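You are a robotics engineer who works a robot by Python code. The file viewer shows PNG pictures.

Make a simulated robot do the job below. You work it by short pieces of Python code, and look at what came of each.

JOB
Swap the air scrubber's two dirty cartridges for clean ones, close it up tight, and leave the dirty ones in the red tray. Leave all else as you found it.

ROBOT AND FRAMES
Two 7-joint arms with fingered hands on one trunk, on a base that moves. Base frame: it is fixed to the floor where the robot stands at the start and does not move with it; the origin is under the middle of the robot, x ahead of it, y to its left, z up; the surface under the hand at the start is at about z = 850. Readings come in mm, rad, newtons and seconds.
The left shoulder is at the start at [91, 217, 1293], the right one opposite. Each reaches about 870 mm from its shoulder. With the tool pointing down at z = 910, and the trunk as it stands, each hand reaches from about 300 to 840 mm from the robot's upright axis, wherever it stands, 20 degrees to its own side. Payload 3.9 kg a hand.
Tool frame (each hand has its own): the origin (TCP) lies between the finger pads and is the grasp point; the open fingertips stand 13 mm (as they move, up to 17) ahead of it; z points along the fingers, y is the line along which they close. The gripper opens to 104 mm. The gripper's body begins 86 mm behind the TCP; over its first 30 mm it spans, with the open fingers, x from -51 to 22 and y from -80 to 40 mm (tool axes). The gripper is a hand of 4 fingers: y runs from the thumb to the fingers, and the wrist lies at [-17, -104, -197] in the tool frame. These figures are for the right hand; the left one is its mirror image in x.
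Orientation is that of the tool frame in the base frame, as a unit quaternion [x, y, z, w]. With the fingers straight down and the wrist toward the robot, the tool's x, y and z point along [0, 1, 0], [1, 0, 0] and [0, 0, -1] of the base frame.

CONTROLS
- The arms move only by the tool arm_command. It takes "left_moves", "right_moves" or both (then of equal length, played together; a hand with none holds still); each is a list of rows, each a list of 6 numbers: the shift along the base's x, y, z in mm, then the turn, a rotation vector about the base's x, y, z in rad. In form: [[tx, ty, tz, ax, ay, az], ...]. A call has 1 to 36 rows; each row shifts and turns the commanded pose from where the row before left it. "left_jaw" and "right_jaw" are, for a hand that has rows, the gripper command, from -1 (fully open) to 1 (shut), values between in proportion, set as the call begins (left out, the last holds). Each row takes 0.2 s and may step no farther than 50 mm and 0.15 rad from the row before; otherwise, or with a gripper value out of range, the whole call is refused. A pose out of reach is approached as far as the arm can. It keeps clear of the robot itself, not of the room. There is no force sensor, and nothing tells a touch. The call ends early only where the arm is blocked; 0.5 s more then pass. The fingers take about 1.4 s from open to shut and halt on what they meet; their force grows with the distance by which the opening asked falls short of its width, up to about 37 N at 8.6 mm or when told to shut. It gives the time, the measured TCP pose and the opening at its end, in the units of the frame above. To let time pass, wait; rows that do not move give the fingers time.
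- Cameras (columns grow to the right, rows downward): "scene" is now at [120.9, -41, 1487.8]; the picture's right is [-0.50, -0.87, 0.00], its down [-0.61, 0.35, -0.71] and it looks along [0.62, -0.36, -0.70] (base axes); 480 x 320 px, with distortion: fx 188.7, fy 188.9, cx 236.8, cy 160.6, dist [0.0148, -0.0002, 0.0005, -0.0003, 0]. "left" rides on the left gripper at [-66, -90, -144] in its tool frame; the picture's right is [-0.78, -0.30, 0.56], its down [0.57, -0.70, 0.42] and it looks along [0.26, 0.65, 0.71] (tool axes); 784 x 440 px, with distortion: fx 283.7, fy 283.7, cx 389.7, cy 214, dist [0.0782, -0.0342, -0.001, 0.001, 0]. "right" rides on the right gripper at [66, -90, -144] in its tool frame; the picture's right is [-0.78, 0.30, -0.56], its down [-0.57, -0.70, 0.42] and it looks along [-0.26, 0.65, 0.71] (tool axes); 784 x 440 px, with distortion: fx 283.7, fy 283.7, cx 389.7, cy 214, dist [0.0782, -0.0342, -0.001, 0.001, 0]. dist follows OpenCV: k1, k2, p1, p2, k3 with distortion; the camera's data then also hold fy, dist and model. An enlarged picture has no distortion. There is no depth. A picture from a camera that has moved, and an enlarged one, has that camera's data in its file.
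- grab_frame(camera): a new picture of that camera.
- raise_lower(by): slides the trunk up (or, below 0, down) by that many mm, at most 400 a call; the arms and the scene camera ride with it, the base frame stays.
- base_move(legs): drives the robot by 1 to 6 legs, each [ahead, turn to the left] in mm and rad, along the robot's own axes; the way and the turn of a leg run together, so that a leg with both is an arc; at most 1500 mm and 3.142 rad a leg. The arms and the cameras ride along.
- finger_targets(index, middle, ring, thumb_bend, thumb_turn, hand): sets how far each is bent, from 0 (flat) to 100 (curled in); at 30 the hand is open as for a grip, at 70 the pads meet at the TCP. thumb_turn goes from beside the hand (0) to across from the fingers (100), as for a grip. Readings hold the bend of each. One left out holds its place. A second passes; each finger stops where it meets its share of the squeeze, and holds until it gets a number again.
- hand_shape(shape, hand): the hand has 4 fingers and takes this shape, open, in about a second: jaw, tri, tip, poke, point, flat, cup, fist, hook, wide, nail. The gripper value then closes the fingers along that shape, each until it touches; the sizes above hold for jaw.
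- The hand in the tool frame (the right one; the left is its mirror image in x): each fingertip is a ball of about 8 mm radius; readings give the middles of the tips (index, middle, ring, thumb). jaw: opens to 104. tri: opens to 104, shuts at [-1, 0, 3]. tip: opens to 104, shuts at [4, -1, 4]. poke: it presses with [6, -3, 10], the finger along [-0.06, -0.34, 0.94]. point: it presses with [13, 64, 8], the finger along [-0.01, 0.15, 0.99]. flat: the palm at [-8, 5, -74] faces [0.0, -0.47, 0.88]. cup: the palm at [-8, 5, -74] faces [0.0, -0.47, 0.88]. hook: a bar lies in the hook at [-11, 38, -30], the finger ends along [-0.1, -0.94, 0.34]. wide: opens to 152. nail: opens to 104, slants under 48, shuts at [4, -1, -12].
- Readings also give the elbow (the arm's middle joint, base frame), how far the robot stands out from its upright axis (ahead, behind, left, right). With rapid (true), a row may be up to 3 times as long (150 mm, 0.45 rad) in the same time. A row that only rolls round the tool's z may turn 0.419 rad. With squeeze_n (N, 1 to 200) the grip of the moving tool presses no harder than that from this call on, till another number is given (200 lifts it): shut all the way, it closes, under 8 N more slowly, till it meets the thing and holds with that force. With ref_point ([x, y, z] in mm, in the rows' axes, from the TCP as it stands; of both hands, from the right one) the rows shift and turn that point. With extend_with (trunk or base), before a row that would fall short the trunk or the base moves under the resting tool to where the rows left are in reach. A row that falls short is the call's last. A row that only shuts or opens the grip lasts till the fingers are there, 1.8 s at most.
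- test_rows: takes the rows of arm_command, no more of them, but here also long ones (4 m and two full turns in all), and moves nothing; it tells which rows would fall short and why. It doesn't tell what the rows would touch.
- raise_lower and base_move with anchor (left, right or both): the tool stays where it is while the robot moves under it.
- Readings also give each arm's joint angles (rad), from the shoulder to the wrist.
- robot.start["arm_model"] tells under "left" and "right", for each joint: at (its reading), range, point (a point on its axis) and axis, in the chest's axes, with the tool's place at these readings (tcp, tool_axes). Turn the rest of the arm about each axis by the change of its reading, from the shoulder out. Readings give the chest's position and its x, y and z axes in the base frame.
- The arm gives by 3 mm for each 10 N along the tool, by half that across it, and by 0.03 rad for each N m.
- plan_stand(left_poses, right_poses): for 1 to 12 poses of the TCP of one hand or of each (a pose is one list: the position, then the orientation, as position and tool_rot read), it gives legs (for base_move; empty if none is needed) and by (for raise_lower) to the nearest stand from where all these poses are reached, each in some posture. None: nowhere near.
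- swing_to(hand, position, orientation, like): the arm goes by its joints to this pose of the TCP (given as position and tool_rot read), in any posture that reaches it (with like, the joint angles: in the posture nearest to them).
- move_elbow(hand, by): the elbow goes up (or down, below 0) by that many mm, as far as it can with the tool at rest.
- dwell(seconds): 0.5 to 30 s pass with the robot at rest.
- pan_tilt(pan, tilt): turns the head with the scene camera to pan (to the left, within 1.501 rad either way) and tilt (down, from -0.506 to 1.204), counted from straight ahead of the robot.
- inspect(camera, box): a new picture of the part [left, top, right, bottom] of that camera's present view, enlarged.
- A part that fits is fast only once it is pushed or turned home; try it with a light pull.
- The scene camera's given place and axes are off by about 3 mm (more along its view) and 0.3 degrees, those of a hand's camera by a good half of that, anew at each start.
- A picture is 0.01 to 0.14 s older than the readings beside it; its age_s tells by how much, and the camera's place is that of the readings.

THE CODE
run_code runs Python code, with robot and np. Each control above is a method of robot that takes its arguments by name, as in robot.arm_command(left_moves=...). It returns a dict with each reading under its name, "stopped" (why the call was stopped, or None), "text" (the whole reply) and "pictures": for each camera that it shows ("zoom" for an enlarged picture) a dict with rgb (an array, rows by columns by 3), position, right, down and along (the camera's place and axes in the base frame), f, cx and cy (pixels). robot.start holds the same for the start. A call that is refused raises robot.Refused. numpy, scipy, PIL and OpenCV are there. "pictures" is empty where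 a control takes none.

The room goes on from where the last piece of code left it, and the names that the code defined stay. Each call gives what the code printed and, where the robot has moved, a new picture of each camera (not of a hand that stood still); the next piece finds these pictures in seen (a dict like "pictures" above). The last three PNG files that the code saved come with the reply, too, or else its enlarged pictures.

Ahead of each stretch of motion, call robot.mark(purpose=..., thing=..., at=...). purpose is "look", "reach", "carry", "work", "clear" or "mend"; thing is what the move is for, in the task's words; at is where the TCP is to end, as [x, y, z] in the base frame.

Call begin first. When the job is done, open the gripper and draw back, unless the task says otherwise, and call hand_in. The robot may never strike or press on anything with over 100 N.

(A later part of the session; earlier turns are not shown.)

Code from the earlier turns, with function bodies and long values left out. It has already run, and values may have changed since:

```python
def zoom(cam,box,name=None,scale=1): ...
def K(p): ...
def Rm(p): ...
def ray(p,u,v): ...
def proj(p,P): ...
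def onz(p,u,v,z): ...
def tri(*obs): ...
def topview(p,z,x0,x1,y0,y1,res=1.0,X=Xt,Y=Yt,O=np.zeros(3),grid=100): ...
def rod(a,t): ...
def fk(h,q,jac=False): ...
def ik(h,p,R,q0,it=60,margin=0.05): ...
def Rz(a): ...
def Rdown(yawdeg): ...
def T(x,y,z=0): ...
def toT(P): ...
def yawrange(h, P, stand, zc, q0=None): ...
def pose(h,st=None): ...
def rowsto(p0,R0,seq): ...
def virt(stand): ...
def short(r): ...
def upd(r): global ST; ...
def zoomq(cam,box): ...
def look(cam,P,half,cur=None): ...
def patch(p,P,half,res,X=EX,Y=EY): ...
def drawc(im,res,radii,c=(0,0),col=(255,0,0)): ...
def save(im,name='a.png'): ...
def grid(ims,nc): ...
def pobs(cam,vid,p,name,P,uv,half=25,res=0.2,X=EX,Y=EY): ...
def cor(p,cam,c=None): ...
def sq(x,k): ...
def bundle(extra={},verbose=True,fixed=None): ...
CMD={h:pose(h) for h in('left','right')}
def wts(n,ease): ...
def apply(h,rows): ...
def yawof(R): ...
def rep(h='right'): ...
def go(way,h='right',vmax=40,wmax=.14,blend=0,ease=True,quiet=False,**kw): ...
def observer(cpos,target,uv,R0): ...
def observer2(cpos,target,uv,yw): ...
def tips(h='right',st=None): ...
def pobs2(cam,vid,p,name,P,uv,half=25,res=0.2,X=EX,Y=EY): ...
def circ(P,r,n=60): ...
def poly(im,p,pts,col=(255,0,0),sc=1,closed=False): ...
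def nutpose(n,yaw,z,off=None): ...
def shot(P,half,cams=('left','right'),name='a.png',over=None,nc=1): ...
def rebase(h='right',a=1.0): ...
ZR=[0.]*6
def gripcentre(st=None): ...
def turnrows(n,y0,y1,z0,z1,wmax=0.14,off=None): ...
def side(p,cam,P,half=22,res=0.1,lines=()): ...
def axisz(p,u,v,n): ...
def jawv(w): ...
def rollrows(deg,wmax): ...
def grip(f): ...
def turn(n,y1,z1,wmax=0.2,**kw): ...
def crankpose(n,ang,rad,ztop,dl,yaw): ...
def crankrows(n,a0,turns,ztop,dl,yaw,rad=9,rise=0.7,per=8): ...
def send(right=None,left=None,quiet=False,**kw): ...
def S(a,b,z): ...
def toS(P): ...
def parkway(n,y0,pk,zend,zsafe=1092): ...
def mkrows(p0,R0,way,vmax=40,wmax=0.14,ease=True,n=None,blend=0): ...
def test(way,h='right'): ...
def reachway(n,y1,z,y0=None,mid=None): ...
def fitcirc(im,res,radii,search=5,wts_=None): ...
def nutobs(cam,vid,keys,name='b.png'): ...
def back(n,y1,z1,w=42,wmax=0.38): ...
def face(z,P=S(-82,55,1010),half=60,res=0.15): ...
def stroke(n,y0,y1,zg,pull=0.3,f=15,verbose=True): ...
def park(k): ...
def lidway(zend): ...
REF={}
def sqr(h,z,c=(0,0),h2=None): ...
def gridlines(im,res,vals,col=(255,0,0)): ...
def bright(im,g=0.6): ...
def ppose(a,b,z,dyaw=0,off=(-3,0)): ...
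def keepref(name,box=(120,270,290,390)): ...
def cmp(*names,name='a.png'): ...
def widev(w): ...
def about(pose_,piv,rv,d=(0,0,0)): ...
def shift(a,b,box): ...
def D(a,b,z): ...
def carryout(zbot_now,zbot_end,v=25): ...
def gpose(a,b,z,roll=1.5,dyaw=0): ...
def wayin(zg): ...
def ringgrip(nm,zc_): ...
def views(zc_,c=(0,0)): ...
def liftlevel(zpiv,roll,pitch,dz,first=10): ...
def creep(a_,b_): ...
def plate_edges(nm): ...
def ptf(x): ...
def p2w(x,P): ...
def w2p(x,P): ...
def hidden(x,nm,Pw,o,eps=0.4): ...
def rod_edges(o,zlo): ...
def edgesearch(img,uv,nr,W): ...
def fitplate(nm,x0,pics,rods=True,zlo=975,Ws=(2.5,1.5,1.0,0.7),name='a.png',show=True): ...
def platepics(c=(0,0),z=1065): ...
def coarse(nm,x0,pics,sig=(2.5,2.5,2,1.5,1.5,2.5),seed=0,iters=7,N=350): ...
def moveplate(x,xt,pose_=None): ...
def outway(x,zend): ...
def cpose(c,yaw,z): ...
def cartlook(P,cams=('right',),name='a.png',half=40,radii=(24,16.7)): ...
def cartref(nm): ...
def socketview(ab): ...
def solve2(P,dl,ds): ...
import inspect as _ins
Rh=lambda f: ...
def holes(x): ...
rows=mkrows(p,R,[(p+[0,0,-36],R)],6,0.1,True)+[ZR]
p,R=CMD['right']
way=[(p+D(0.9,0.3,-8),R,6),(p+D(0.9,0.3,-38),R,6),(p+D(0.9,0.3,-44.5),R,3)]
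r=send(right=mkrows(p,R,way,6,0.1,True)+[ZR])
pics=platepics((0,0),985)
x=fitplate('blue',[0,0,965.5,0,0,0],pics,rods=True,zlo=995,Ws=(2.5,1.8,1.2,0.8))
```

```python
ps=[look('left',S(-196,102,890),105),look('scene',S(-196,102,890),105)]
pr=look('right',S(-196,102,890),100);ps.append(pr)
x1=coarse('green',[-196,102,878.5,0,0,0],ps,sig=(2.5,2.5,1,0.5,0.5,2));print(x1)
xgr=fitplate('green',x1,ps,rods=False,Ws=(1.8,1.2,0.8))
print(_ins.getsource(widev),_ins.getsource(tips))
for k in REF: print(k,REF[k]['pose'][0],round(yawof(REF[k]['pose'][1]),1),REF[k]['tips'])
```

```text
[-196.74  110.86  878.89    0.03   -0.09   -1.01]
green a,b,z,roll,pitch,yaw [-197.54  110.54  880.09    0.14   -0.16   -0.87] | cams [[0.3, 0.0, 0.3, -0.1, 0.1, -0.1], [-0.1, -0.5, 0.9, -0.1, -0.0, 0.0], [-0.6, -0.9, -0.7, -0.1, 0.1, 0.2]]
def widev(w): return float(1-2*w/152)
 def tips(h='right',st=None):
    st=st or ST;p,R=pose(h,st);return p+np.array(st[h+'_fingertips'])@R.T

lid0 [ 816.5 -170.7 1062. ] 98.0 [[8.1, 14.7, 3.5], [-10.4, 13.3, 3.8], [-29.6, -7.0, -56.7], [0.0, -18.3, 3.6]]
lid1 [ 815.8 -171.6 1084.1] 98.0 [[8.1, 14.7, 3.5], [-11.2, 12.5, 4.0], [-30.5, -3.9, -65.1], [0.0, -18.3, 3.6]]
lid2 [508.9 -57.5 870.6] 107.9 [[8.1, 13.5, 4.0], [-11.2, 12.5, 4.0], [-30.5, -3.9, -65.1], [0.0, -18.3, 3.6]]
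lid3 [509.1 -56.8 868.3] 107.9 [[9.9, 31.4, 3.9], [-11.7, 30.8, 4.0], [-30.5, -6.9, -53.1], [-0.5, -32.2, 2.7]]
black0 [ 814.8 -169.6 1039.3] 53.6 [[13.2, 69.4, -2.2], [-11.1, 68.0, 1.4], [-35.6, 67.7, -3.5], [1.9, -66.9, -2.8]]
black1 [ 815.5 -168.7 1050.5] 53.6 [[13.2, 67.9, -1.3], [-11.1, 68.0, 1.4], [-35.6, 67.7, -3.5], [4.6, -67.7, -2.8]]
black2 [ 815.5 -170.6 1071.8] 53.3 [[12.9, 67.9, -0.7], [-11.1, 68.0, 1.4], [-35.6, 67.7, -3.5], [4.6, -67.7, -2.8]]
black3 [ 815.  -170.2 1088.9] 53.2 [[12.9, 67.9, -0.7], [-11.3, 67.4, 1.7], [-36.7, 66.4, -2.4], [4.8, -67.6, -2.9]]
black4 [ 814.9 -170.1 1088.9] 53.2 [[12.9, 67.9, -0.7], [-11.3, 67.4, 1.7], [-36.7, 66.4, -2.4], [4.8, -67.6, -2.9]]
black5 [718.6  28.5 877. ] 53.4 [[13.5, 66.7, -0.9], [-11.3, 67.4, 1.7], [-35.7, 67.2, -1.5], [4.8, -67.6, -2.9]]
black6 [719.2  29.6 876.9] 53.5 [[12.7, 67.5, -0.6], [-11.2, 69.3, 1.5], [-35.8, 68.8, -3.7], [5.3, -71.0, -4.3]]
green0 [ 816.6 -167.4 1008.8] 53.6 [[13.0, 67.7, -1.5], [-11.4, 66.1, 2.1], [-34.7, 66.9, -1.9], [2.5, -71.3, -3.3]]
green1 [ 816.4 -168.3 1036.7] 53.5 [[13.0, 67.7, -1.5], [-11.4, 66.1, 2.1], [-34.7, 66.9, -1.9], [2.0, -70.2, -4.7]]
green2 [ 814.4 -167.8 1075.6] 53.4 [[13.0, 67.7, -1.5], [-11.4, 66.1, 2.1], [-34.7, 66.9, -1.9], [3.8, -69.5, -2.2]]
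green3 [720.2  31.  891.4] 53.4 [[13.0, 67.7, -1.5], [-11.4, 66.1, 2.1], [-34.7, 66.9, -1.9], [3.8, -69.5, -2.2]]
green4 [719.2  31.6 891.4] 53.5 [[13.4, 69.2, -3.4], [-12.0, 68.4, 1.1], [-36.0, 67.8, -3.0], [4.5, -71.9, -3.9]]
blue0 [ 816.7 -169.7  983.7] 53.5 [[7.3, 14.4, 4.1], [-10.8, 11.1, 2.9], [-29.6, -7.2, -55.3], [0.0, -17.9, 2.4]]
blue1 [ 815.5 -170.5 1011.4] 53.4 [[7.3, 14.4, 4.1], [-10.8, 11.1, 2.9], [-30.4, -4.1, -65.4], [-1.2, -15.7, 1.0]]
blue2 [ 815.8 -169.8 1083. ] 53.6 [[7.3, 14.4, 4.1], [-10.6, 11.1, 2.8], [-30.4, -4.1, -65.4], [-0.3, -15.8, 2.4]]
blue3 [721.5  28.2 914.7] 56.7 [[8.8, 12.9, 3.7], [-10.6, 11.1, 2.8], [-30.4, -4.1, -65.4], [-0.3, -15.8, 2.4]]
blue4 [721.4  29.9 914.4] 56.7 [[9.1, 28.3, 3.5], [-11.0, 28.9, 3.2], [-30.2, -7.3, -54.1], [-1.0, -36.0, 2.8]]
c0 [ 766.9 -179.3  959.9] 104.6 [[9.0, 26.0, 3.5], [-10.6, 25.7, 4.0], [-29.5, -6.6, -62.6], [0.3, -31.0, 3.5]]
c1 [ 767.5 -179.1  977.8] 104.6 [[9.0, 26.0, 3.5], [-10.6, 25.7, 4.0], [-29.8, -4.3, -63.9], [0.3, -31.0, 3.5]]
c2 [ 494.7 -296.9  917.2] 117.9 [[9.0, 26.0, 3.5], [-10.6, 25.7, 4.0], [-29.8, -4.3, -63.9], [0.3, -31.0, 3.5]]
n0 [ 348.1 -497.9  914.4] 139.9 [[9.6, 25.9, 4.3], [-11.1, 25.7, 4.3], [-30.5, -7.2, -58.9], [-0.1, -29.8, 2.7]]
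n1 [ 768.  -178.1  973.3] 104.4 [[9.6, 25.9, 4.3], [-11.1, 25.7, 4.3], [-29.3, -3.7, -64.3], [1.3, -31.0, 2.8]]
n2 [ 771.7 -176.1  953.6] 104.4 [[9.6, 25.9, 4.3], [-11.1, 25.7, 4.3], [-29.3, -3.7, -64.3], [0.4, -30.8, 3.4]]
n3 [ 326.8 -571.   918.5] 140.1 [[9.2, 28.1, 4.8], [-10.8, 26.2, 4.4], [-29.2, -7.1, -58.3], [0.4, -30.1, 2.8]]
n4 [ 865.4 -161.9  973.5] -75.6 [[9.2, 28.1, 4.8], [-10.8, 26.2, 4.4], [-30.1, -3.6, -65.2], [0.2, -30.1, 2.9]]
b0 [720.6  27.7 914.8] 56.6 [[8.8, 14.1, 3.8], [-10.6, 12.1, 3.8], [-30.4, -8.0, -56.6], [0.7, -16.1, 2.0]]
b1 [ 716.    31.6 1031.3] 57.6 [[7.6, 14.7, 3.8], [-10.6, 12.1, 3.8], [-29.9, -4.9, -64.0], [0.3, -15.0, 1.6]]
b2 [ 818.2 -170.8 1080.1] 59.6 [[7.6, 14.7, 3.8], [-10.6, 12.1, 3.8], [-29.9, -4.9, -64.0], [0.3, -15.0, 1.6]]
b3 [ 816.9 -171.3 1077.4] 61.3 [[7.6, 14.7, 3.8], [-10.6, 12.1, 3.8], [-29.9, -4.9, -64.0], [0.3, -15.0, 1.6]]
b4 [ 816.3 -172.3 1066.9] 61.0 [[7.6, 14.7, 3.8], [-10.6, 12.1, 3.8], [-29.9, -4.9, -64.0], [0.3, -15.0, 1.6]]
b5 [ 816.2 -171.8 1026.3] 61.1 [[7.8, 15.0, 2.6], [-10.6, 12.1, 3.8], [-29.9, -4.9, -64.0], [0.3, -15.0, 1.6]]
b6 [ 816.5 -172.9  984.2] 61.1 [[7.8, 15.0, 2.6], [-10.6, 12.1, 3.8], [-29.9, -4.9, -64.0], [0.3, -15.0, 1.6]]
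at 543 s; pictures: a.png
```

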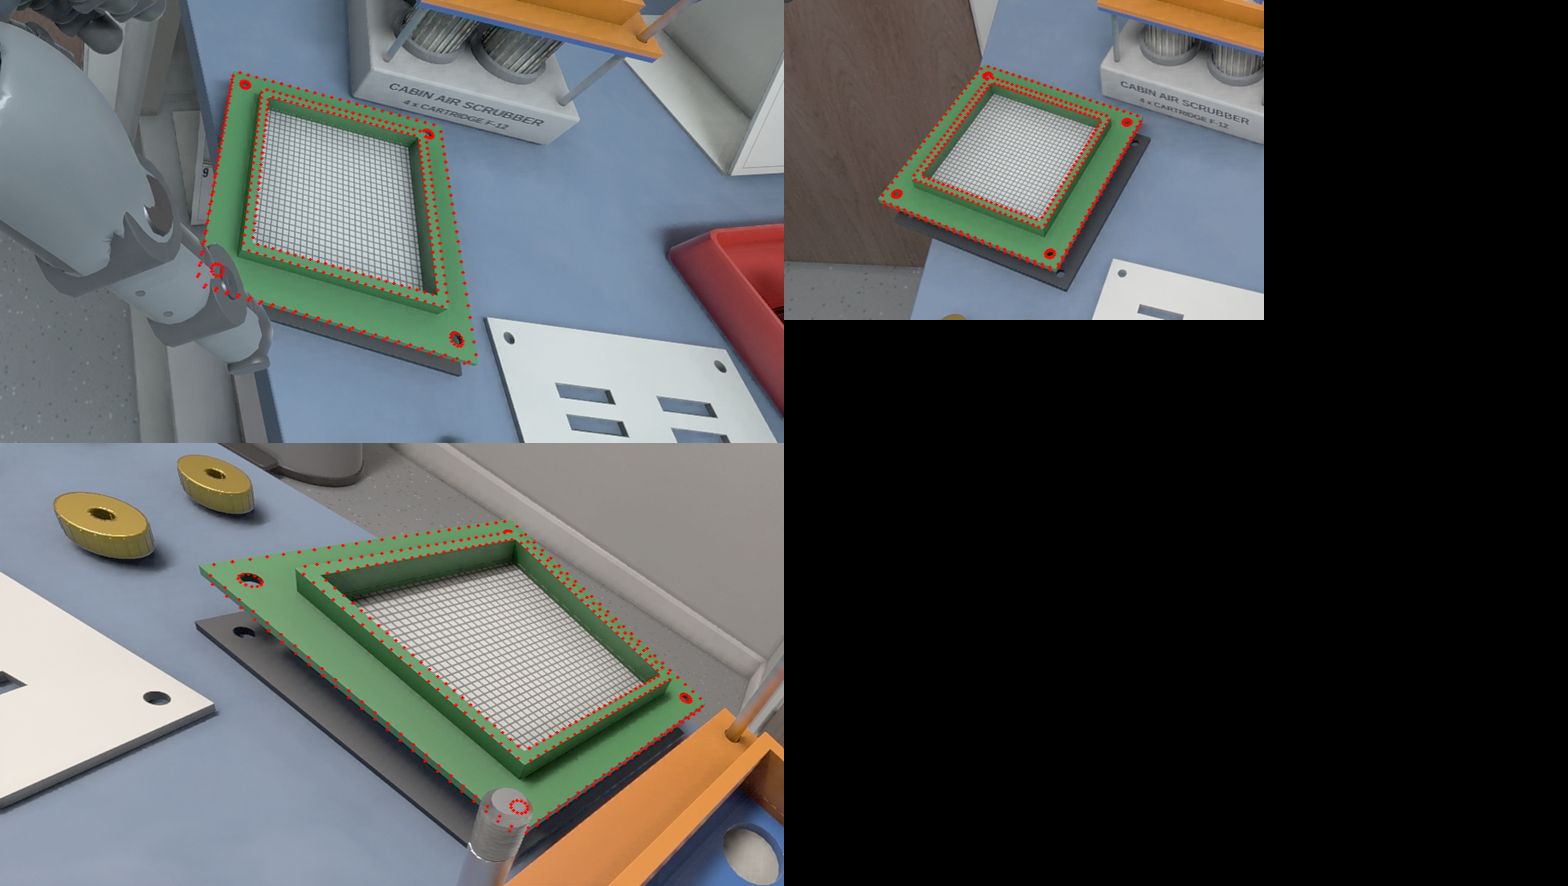

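```python
xgr=np.array([-197.3,110.6,879.0,0,0,-0.9])
g=gpose(xgr[0],xgr[1]+1.0,xgr[2]+18.3-9.4,roll=-0.3,dyaw=xgr[5])
p0,R0=CMD['right']
way=[(p0+[0,0,30],R0,14),(np.r_[p0[:2],1084],R0,30),(gpose(-130,66,1084)[0],g[1]),(gpose(-192,106,1030)[0],g[1]),(g[0]+[0,0,32],g[1],30)]
t=test(way);print(t);assert 'every' in t
robot.mark(purpose='clear',thing='blue plate with orange frame',at=[816.5,-172.9,1010])
send(right=[[0,0,1,0,0,0],ZR,ZR],right_jaw=jawv(40),squeeze_n=200)
robot.mark(purpose='reach',thing='green filter frame',at=[float(v) for v in g[0]])
go(way,blend=0.6)
r=upd(robot.hand_shape(shape='wide',hand='right'));rep();print(r['right_fingertips']);print([toS(t) for t in tips()])
pics=platepics(xgr[:2],895)
xgr2=fitplate('green',xgr,pics,rods=False,Ws=(1.8,1.2,0.8))
```

```text
every row is in reach
t=543.6 right p=[ 816.7 -172.5  984.7] yaw=61.1 err=[-0.13  0.79  0.61] rot=[-0.02 -0.    0.28] w=35.6 elbow=[469.9, -365.1, 1323.2]
t=547.3 right p=[724.4  40.4 919.8] yaw=52.7 err=[ 1.72  1.74 -0.1 ] rot=[-0.05  0.04  0.25] w=41.4 elbow=[513.2, -328.6, 1260.4]
t=548.2 right p=[721.5  39.7 919.2] yaw=52.7 err=[-1.18  1.04 -0.7 ] rot=[-0.08 -0.07  0.25] w=143.7 elbow=[513.2, -328.6, 1260.4]
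[[15.3, 80.9, -13.1], [-10.6, 82.5, -12.0], [-36.0, 73.1, -10.9], [1.5, -81.2, -11.0]]
[array([-216.28,  192.42,  931.81]), array([-190.37,  193.72,  930.75]), array([-165.07,  184.03,  929.75]), array([-204.32,   30.17,  930.66])]
green a,b,z,roll,pitch,yaw [-197.73  109.33  881.38    0.1    -0.4    -0.99] | cams [[0.6, 0.4, 0.1, 0.1, -0.1, -0.1], [-0.0, -0.2, 0.4, -0.1, -0.1, 0.0], [-0.2, 0.0, -0.2, 0.0, 0.1, 0.0], [0.3, -0.7, 0.2, -0.1, -0.1, 0.1]]
at 548 s; pictures: scene, right, a.png
```

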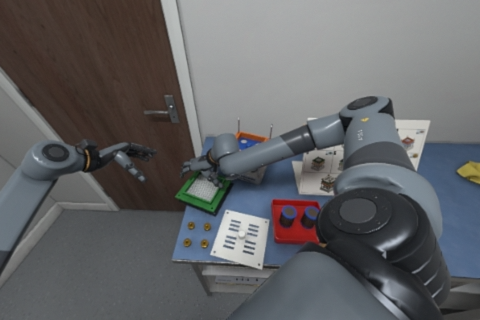

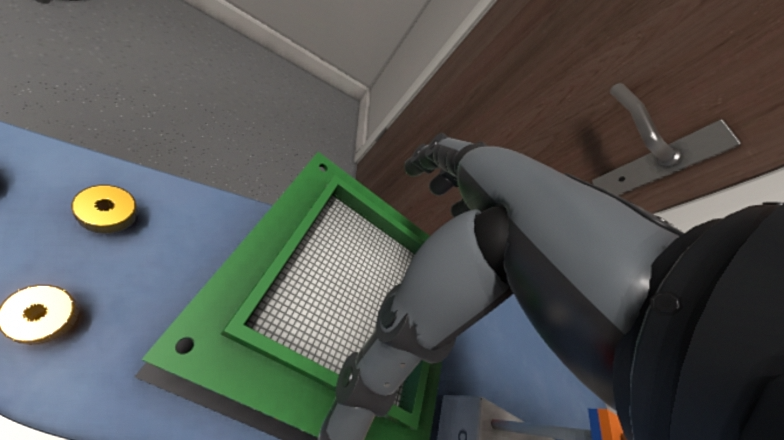

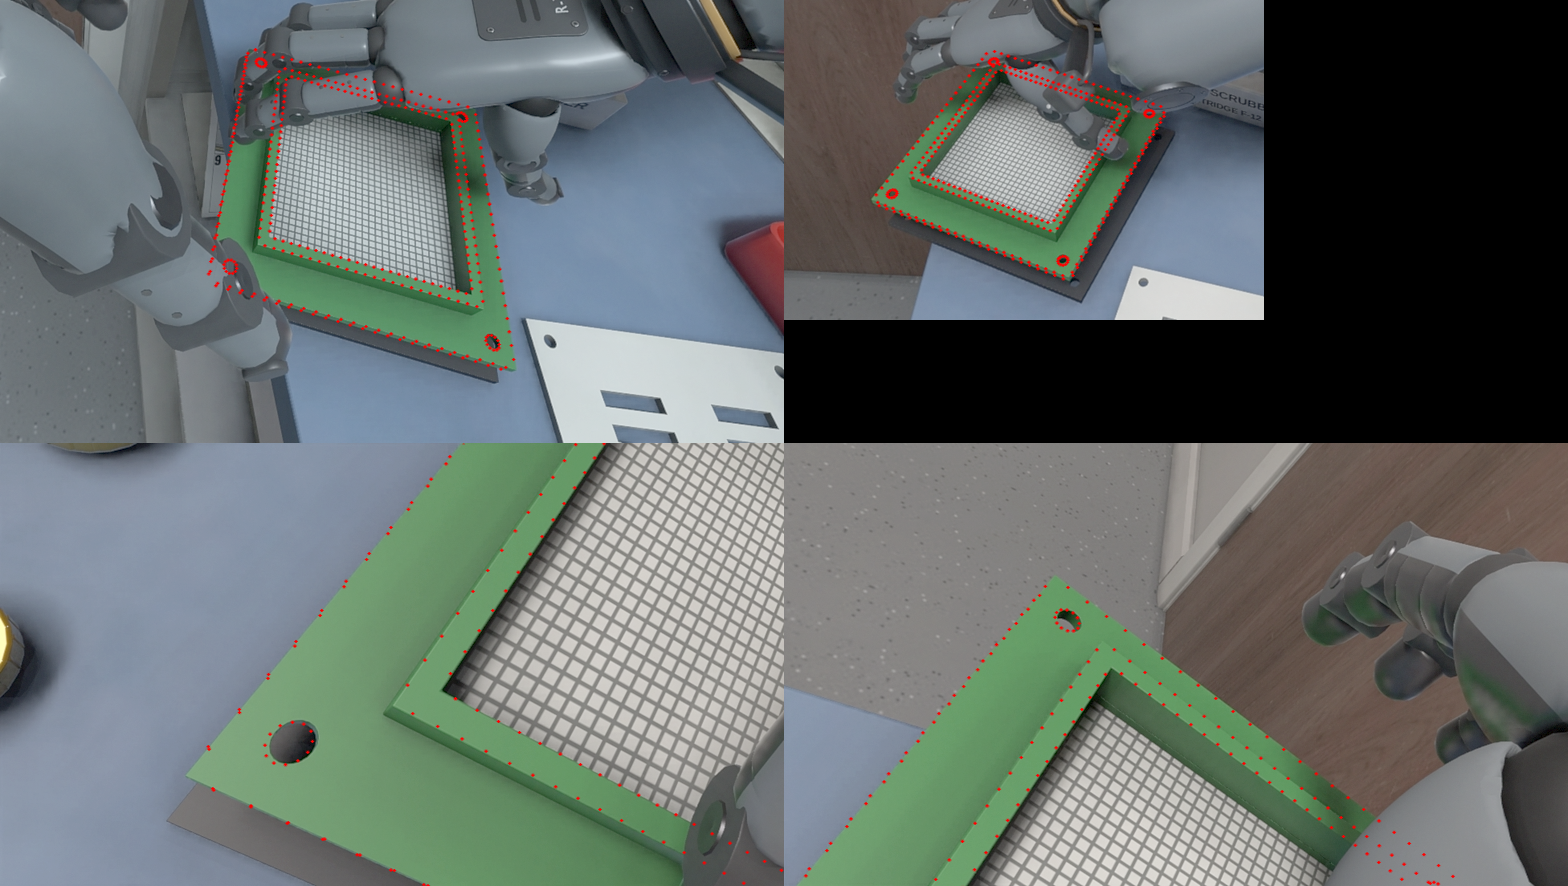

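```python
xgr=np.array([-197.5,109.8,880.0,0,0,-0.95])
g=gpose(xgr[0],xgr[1]+0.8,888.6,roll=-0.3,dyaw=xgr[5])
rebase(a=0.5)
r=go([(g[0]+[0,0,10],g[1],14),(g[0],g[1],6)],right_jaw=-1)
print(r['right_fingertips']);print([toS(t) for t in tips()],toS(pose('right')[0]),toS(g[0]))
ims=[bright(look('left',S(-197,110,892),100)['rgb']),bright(look('scene',S(-197,110,892),100)['rgb'])]
save(grid(ims,2))
```

```text
t=549.7 right p=[723.1  38.3 887. ] yaw=52.7 err=[ 1.18  0.32 -1.6 ] rot=[-0.08 -0.07  0.3 ] w=151.0 elbow=[512.5, -326.0, 1242.1]
[[14.7, 81.4, -14.1], [-11.0, 83.3, -14.1], [-36.4, 83.6, -17.0], [-0.4, -84.3, -13.7]]
[array([-213.56,  192.75,  900.61]), array([-187.84,  194.36,  900.65]), array([-162.44,  194.39,  903.59]), array([-200.34,   26.89,  901.18])] [-199.76  111.11  887.  ] [-200.51  110.15  888.6 ]
at 550 s; pictures: scene, right, a.png
```

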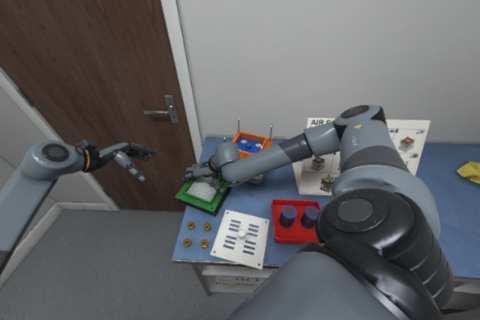

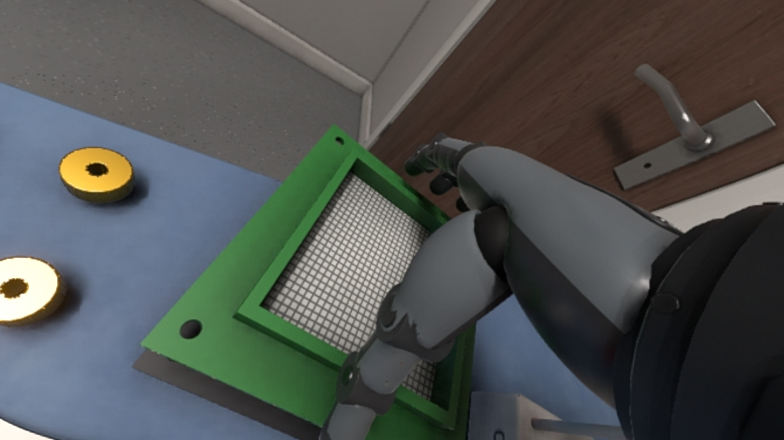

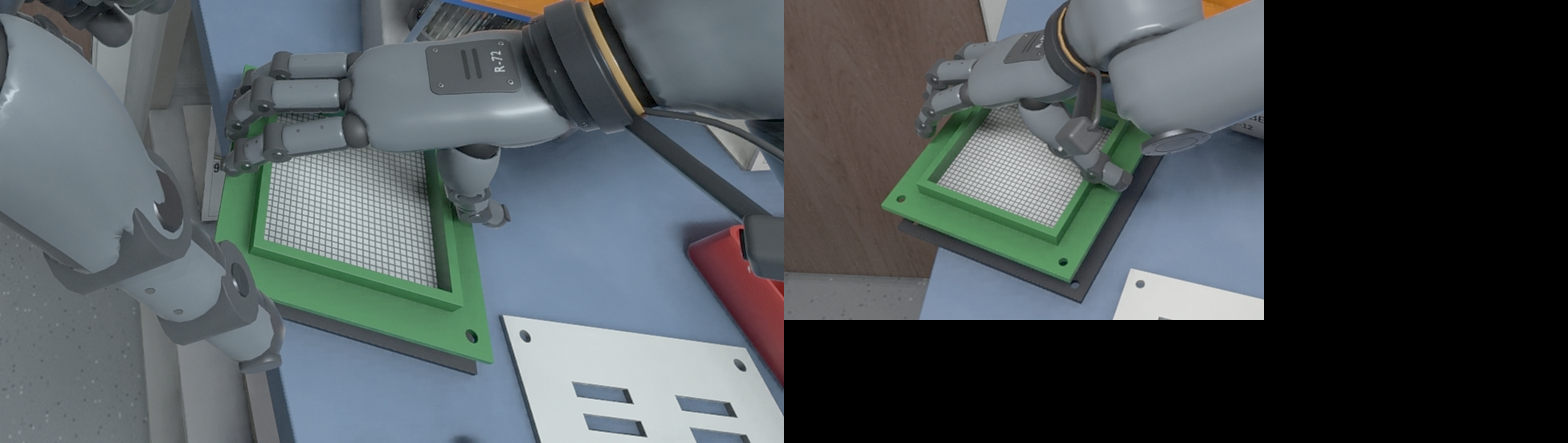

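```python
send(right=[list(D(-0.4,-0.6,1.3))+[0,0,0]])
ringgrip('g0',890)
pics=platepics(xgr[:2],895)
x1=coarse('green',xgr,pics,sig=(2,2,2,2,1.5,1.5));print(x1)
x=fitplate('green',x1,pics,rods=False,Ws=(1.8,1.2,0.8))
print([w2p(x,t)[0] for t in tips()])
```

```text
t=550.7 right p=[721.3  36.7 889.2] yaw=52.7 err=[ 0.06 -1.03 -0.7 ] rot=[-0.08 -0.07  0.3 ] w=151.0 elbow=[513.5, -324.7, 1240.0]
t=552.1 right p=[723.4  38.7 892.8] yaw=52.6 err=[2.16 0.97 2.9 ] rot=[ 0.6  -0.54  0.19] w=120.9 elbow=[514.1, -326.9, 1241.7]
[[14.3, 72.4, -2.9], [-11.0, 70.6, 0.1], [-35.9, 68.7, -4.0], [6.1, -63.9, -1.5]] [20.0, 24.0, 24.0, 16.0, 94.0]
[array([-213.1 ,  184.17,  896.32]), array([-187.82,  182.06,  893.34]), array([-162.96,  179.8 ,  897.45]), array([-206.7 ,   47.79,  893.73])]
[-201.32  114.72  880.2    -1.83    0.91   -3.5 ]
green a,b,z,roll,pitch,yaw [-201.    114.67  880.59   -1.16    0.22   -3.47] | cams [[0.0, 0.3, -0.0, 0.1, 0.0, -0.1], [-0.0, -0.0, -0.0, -0.0, -0.0, -0.0], [-0.0, 0.3, -0.2, 0.0, 0.0, 0.0], [0.4, -0.3, 0.2, -0.1, -0.0, 0.0]]
[array([-16.33,  68.3 ,  17.09]), array([ 9.03, 67.79, 14.15]), array([33.98, 66.95, 18.31]), array([ -1.67, -67.36,  11.76])]
at 552 s; pictures: scene, right, a.png
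```

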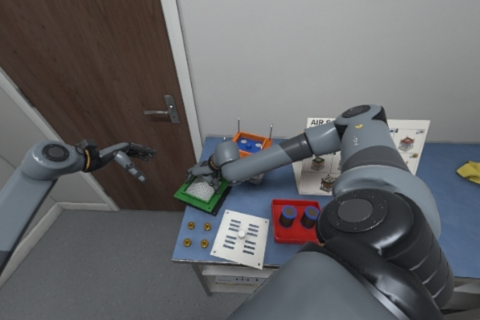

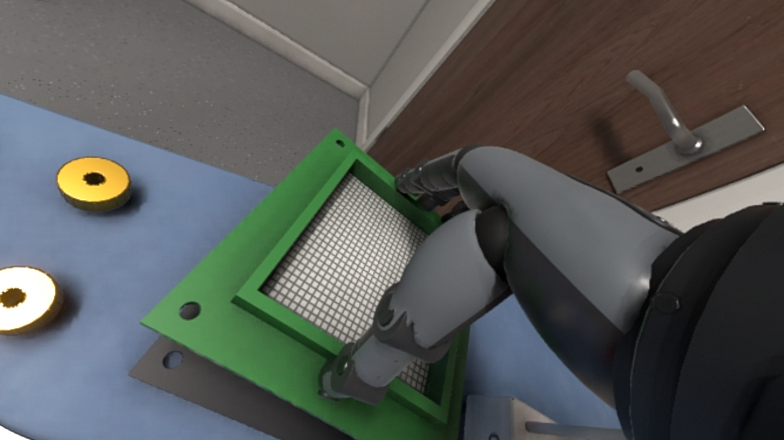

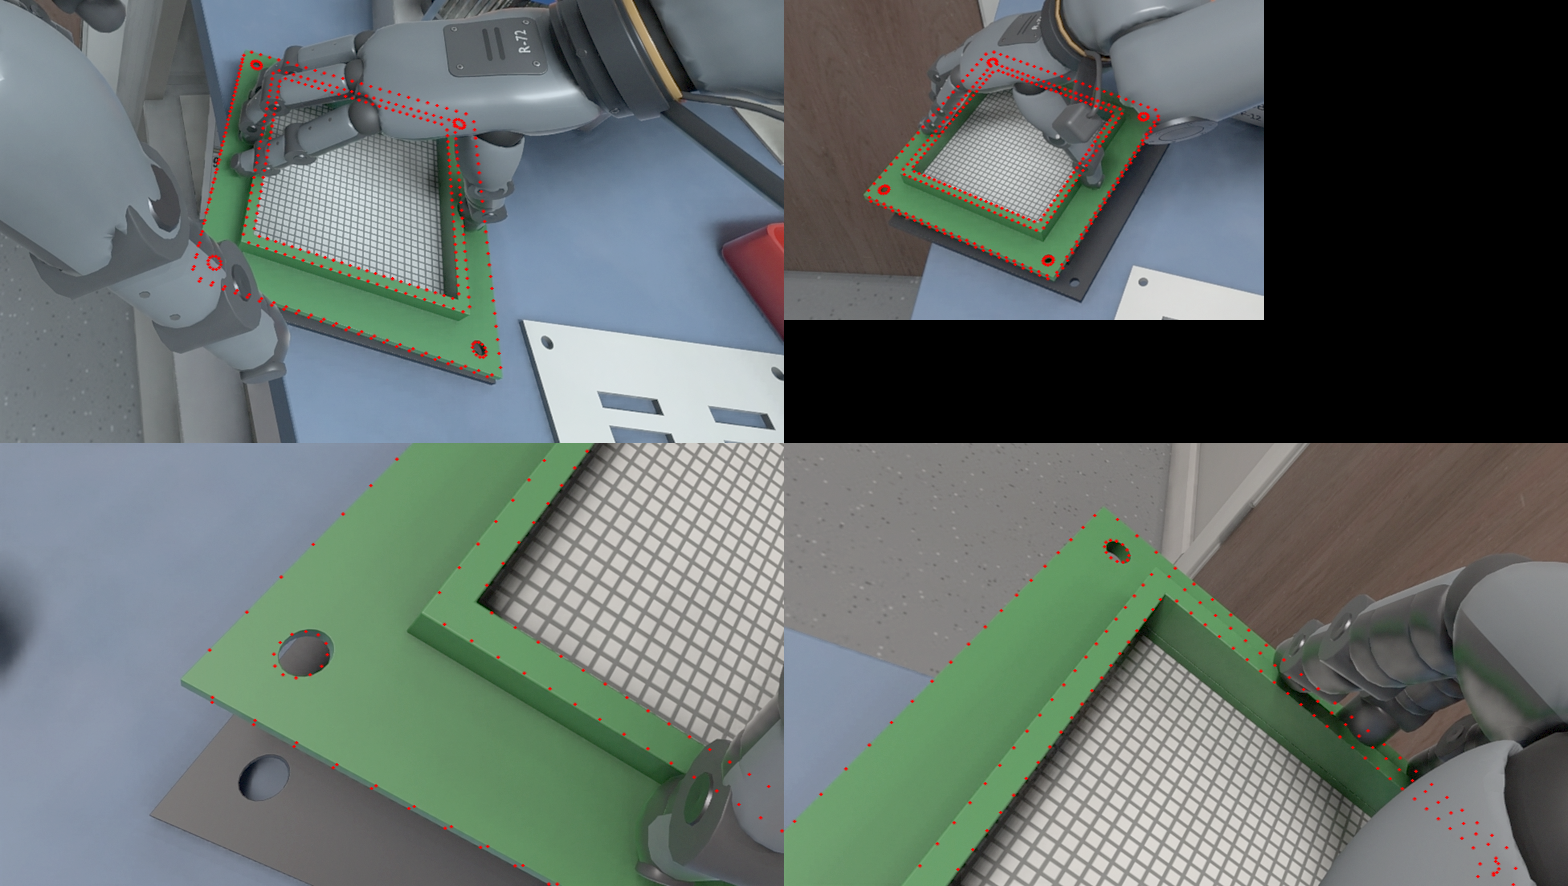

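```python
robot.mark(purpose='carry',thing='green filter frame',at=[815,-168,1009])
rebase(a=0.5)
xa=x.copy()
pz=(pose('right')[0],pose('right')[1])
way=[moveplate(xa,[-201,114,890,-0.3,0,-3.2],pz)+(4,),moveplate(xa,[-200,112,915,0.3,0,-2],pz)+(9,)]
r=send(right=mkrows(*CMD['right'],way,9,0.03,True)+[ZR]);print(r['right_fingertips'],r['right_bend'])
keepref('g1');creep('g0','g1')
pics=platepics((-200,112),930)
x1=coarse('green',[-200,112,915,0,0,-2],pics,sig=(2,2,2,2,1.5,1.5));print(x1)
x=fitplate('green',x1,pics,rods=False,Ws=(1.8,1.2,0.8))
print([w2p(x,t)[0] for t in tips()])
```

```text
t=553.9 right p=[722.9  34.6 926. ] yaw=53.7 err=[ 0.43 -1.11 -1.13] rot=[-0.37  0.55 -0.28] w=120.8 elbow=[504.1, -337.3, 1264.8]
[[12.7, 68.8, -2.3], [-11.4, 69.0, 0.7], [-34.9, 67.0, -2.9], [5.7, -67.2, -3.4]] [22.0, 25.0, 25.0, 4.0, 94.0]
g0 g1 (np.int64(-9), np.int64(24), 0.98) (np.int64(-11), np.int64(20), 0.98)
[-197.4   108.22  912.12   -2.21   -0.67   -2.18]
green a,b,z,roll,pitch,yaw [-197.48  107.84  914.1    -1.99   -1.28   -2.17] | cams [[0.5, 0.5, -0.1, 0.0, -0.1, -0.1], [-0.1, -0.3, 0.5, -0.1, -0.0, 0.0], [-0.4, 0.3, -0.1, 0.0, 0.0, -0.0], [0.5, -0.8, 0.0, -0.1, -0.1, 0.1]]
[array([-15.64,  67.68,  18.48]), array([ 8.35, 69.15, 14.99]), array([31.99, 68.03, 17.96]), array([ -2.57, -67.7 ,  11.5 ])]
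at 554 s; pictures: scene, right, a.png
```

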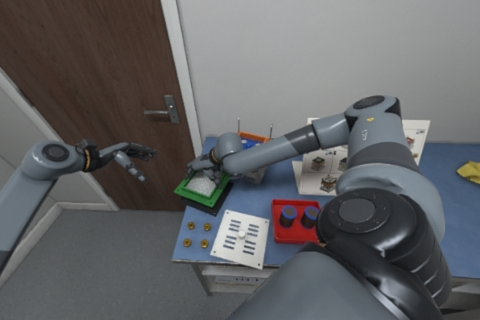

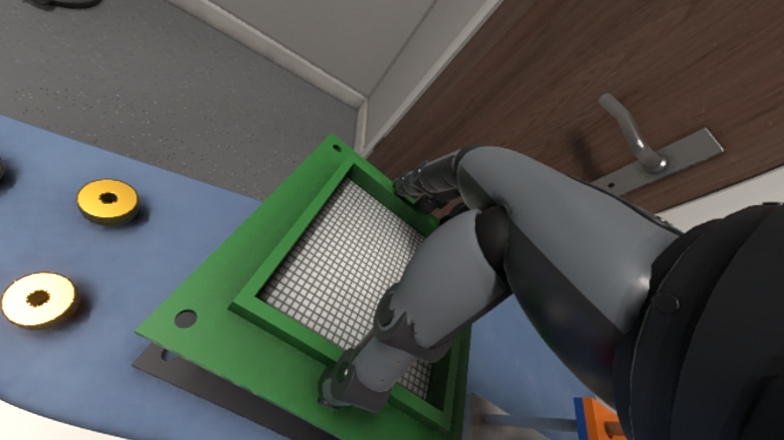

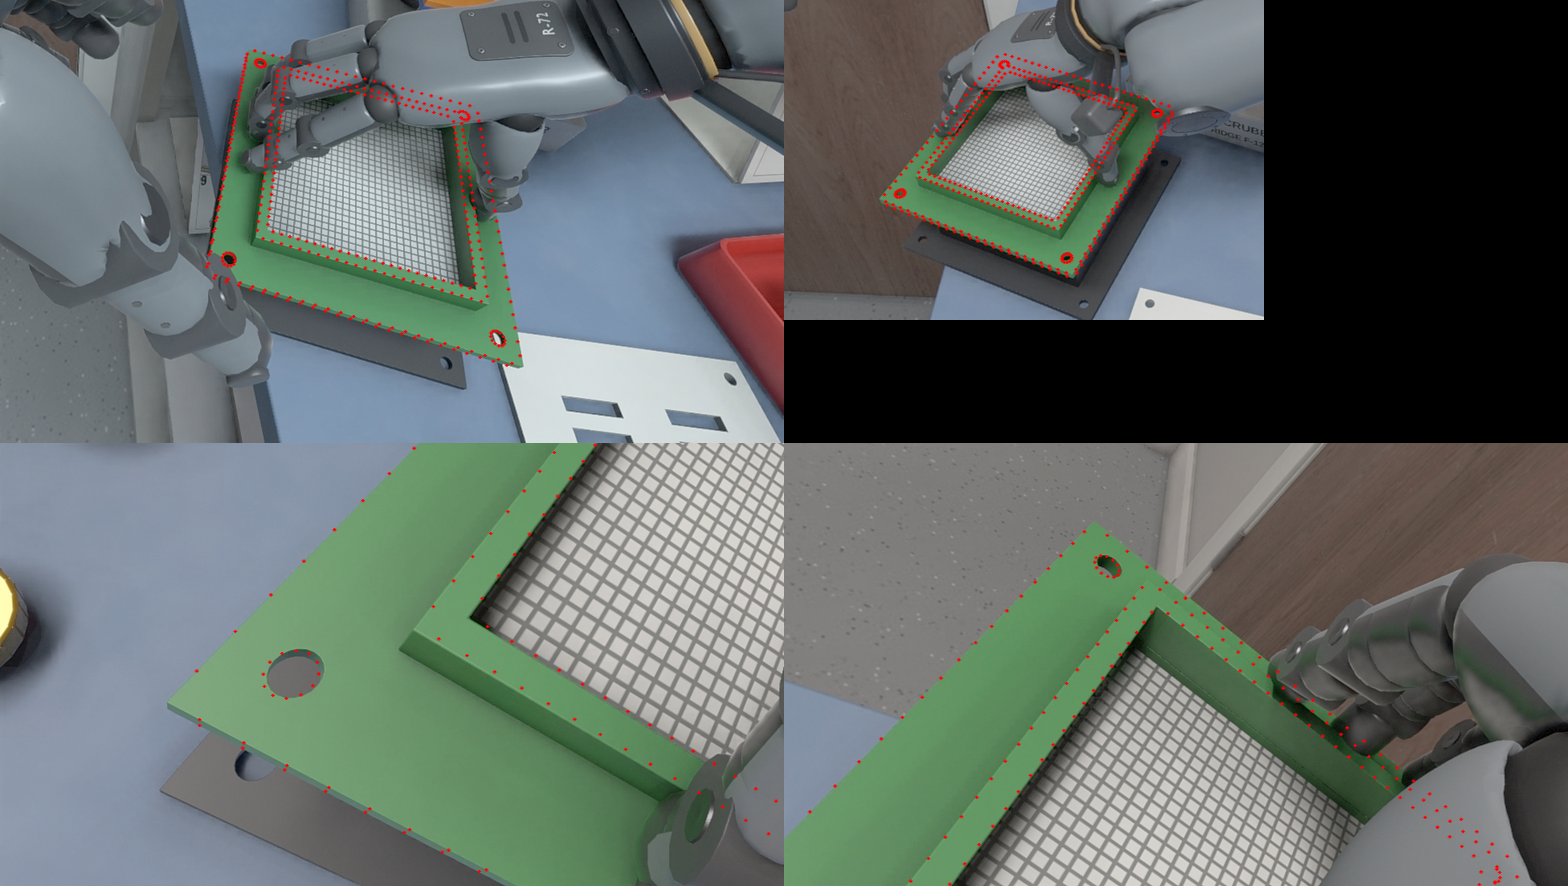

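```python
def inway(x,zh=1063,pz=None):
    return [moveplate(x,[-202,102,1027,0,0,0],pz)+(25,),moveplate(x,[-185,85,1074,0,0,0],pz)+(25,),moveplate(x,[0,0,1074,0,0,0],pz)+(25,),moveplate(x,[0,0,zh,0,0,0],pz)+(7,)]
pz=pose('right');rebase(a=0.5)
way=inway(x,1063.5,pz)
t=test(way);print(t);assert 'every' in t
r=send(right=mkrows(*CMD['right'],way,25,0.05,True,blend=0.4)+[ZR]);print(r['right_fingertips'],r['right_bend'])
keepref('g2');creep('g1','g2')
pics=platepics((0,0),1070)
x1=coarse('green',[0,0,1063,0,0,0],pics);print(x1)
x=fitplate('green',x1,pics,rods=True,zlo=1000,Ws=(1.8,1.2,0.8));print(holes(x))
```

```text
every row is in reach
t=558.1 right p=[ 816.4 -171.7 1073.1] yaw=55.7 err=[-0.39 -1.34 -2.31] rot=[-0.09  0.08 -0.12] w=120.8 elbow=[443.2, -376.7, 1351.2]
[[12.7, 68.8, -2.3], [-11.4, 69.0, 0.7], [-34.9, 67.0, -2.9], [5.7, -67.2, -3.4]] [22.0, 25.0, 25.0, 4.0, 94.0]
g1 g2 (np.int64(2), np.int64(1), 0.9) (np.int64(1), np.int64(2), 0.91)
[   0.18   -0.29 1059.98   -0.23    0.52   -0.14]
green a,b,z,roll,pitch,yaw [   0.3    -0.31 1060.33   -0.16    0.28   -0.19] | cams [[-0.3, 0.4, -0.6, -0.1, -0.0, -0.2], [-0.1, -0.6, 0.5, -0.1, -0.0, -0.0], [0.0, 0.0, 0.3, -0.0, -0.0, 0.0], [0.2, -0.1, 0.2, -0.0, -0.0, 0.1]]
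{'FL': [0.54, -0.08, 1060.48], 'FR': [0.06, -0.08, 1060.89], 'BL': [0.53, -0.55, 1059.78], 'BR': [0.06, -0.55, 1060.19]}
at 558 s; pictures: scene, right, a.png
```

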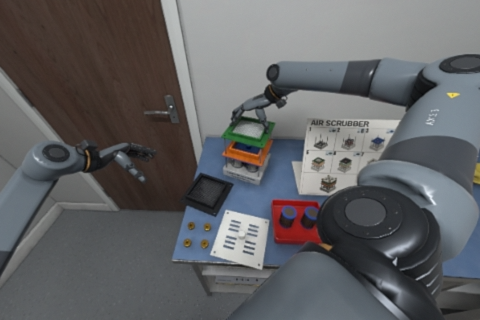

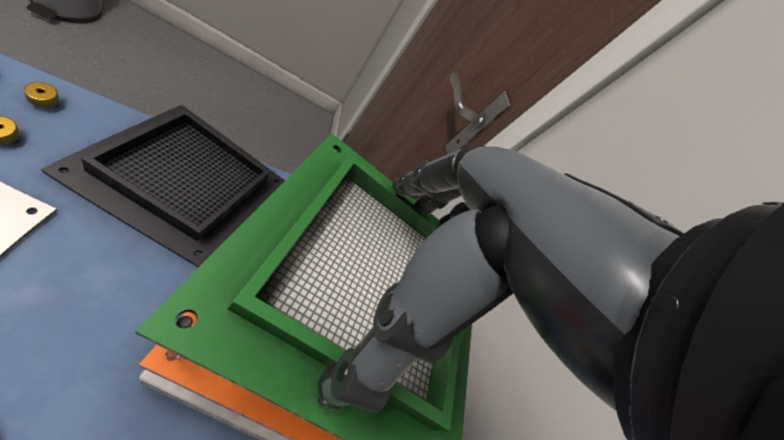

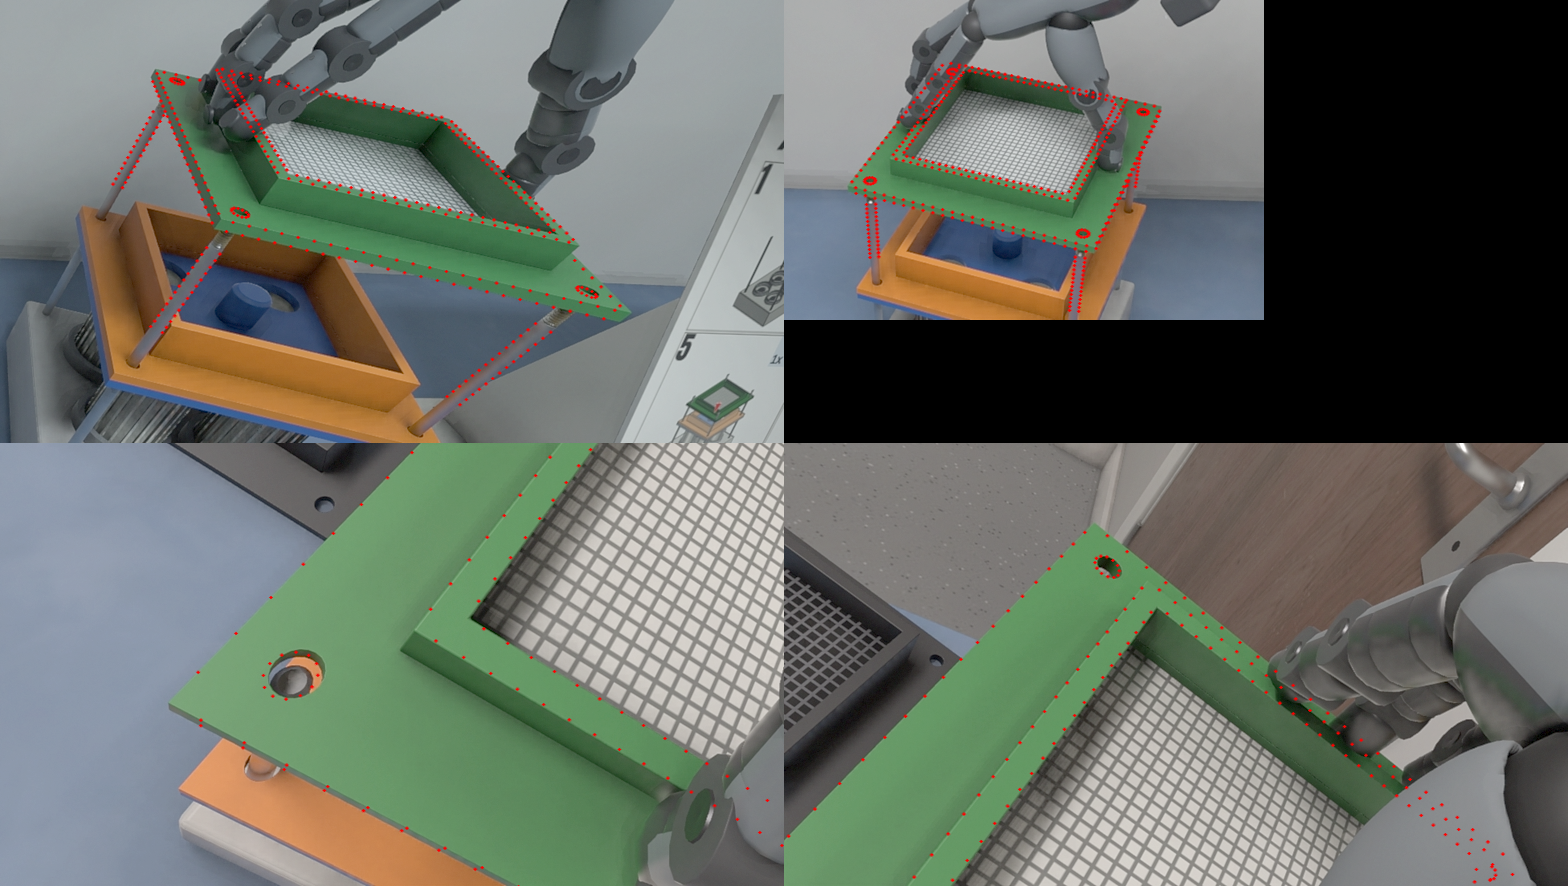

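```python
w1=moveplate(x,[0,0,1059.3,0,0,0]);w2=(w1[0]+[0,0,-13],w1[1],3)
r=send(right=mkrows(*CMD['right'],[w1+(1.2,),w2],3,0.01,False)+[ZR])
keepref('g3');creep('g2','g3');print(r['right_fingertips'])
pics=platepics((0,0),1055)
x1=coarse('green',[0,0,1046.5,0,0,0],pics,sig=(1.2,1.2,2,1.5,1.5,1));print(x1)
x=fitplate('green',x1,pics,rods=True,zlo=1000,Ws=(1.8,1.2,0.8));print(holes(x))
```

```text
t=559.6 right p=[ 816.3 -171.  1060.3] yaw=56.1 err=[-0.35 -1.08 -1.07] rot=[-0.23 -0.16  0.04] w=120.7 elbow=[443.5, -379.2, 1348.9]
g2 g3 (np.int64(-3), np.int64(1), 0.94) (np.int64(-2), np.int64(4), 0.98)
[[12.7, 68.8, -2.3], [-11.4, 69.0, 0.7], [-34.9, 67.0, -2.9], [5.7, -67.2, -3.4]]
[  -0.38    0.44 1046.58   -0.25   -1.04    0.22]
green a,b,z,roll,pitch,yaw [  -0.05    0.67 1046.78   -0.     -1.38    0.09] | cams [[-0.1, 0.2, -0.4, -0.1, 0.0, -0.2], [-0.1, -0.5, 0.6, -0.0, -0.1, 0.0], [0.2, -0.1, 0.4, -0.0, -0.0, 0.0], [0.3, -0.2, 0.3, 0.0, -0.1, 0.0]]
{'FL': [-0.15, 0.55, 1045.04], 'FR': [0.08, 0.55, 1045.05], 'BL': [-0.19, 0.78, 1048.5], 'BR': [0.04, 0.78, 1048.51]}
at 560 s; pictures: scene, right, a.png
```

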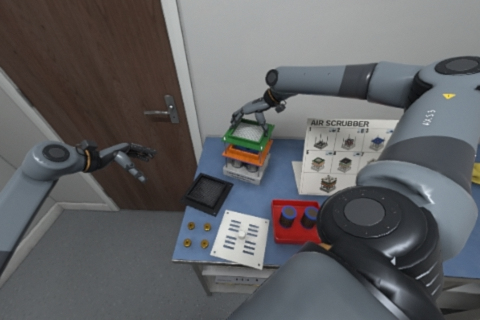

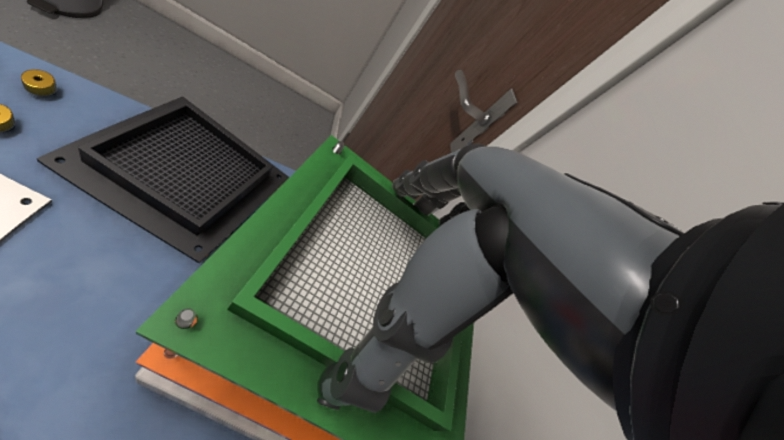

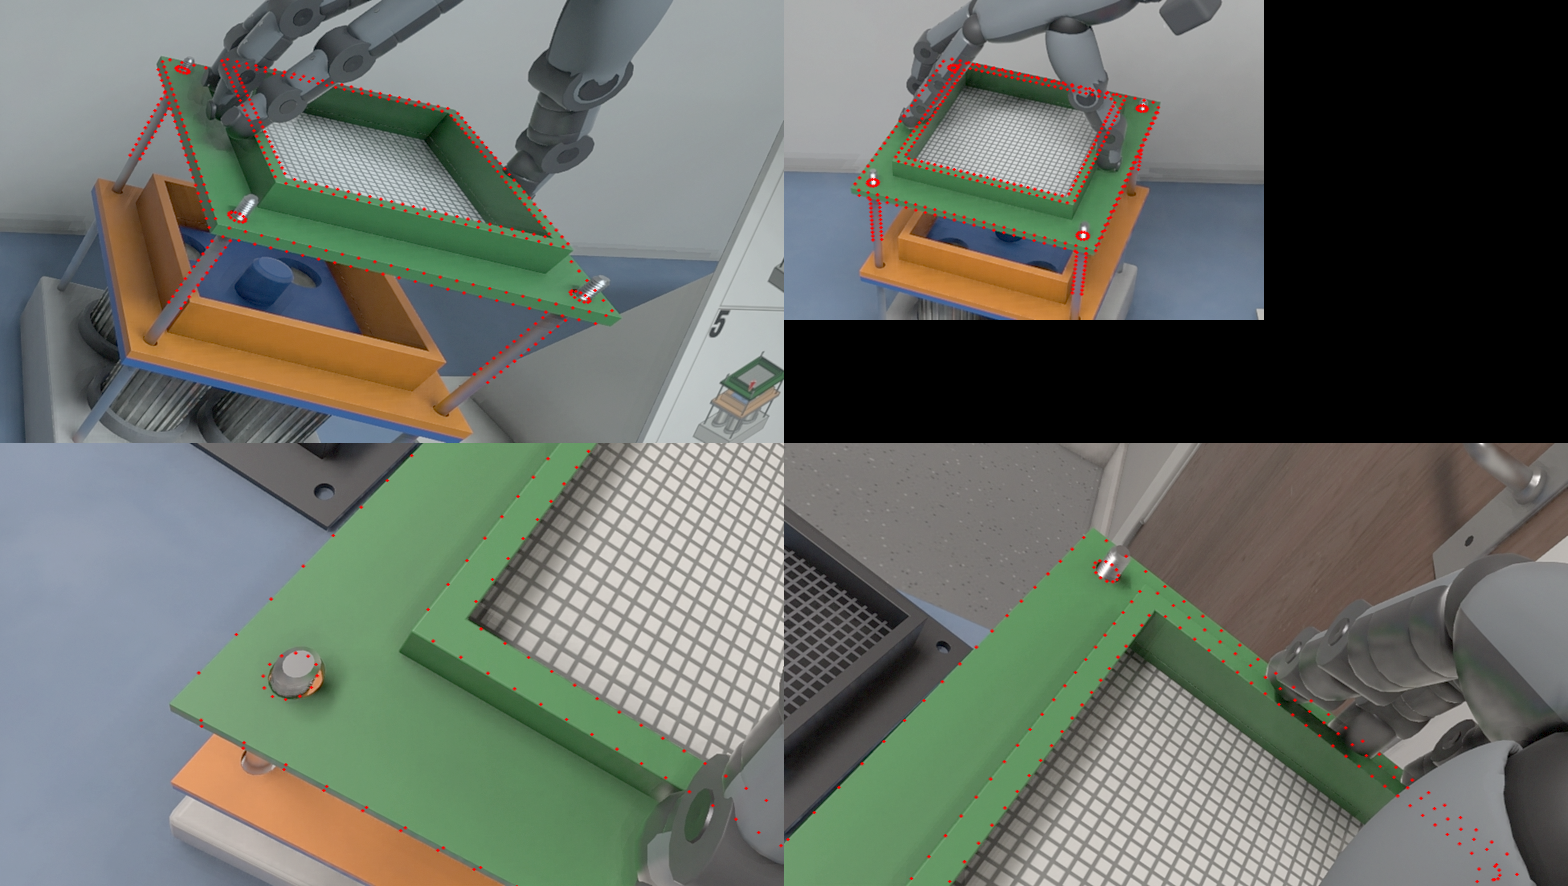

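```python
w1=moveplate(x,[0,0.1,1039,0,-0.4,0]);w2=(w1[0]+[0,0,-18],w1[1],5)
r=send(right=mkrows(*CMD['right'],[w1+(4,),w2],5,0.02,True)+[ZR])
keepref('g4');creep('g3','g4');print(r['right_fingertips'])
pics=platepics((0,0),1030)
x1=coarse('green',[0,0,1021,0,-0.4,0],pics,sig=(1.2,1.2,2,1.5,1.5,1));print(x1)
x=fitplate('green',x1,pics,rods=True,zlo=1000,Ws=(1.8,1.2,0.8));print(holes(x))
```

```text
t=561.4 right p=[ 817.3 -170.6 1034.2] yaw=56.0 err=[ 0.74 -0.04 -1.4 ] rot=[-0.16  0.06  0.06] w=120.6 elbow=[452.5, -376.4, 1339.8]
g3 g4 (np.int64(0), np.int64(-1), 0.97) (np.int64(0), np.int64(1), 0.99)
[[12.7, 68.8, -2.3], [-11.4, 69.0, 0.7], [-35.2, 65.2, -2.5], [6.1, -67.5, -3.3]]
[  -0.22    0.33 1020.51   -0.2     0.15    0.21]
green a,b,z,roll,pitch,yaw [   0.18    0.24 1021.04   -0.25   -0.09    0.05] | cams [[-0.1, 0.2, -0.4, -0.1, -0.0, -0.1], [0.1, -0.5, 0.5, -0.1, -0.0, 0.0], [-0.0, -0.1, 0.2, -0.0, -0.0, -0.0], [0.2, -0.1, 0.3, 0.0, -0.1, 0.0]]
{'FL': [0.11, 0.17, 1020.61], 'FR': [0.24, 0.17, 1021.23], 'BL': [0.11, 0.3, 1020.85], 'BR': [0.24, 0.3, 1021.46]}
at 561 s; pictures: scene, right, a.png
```

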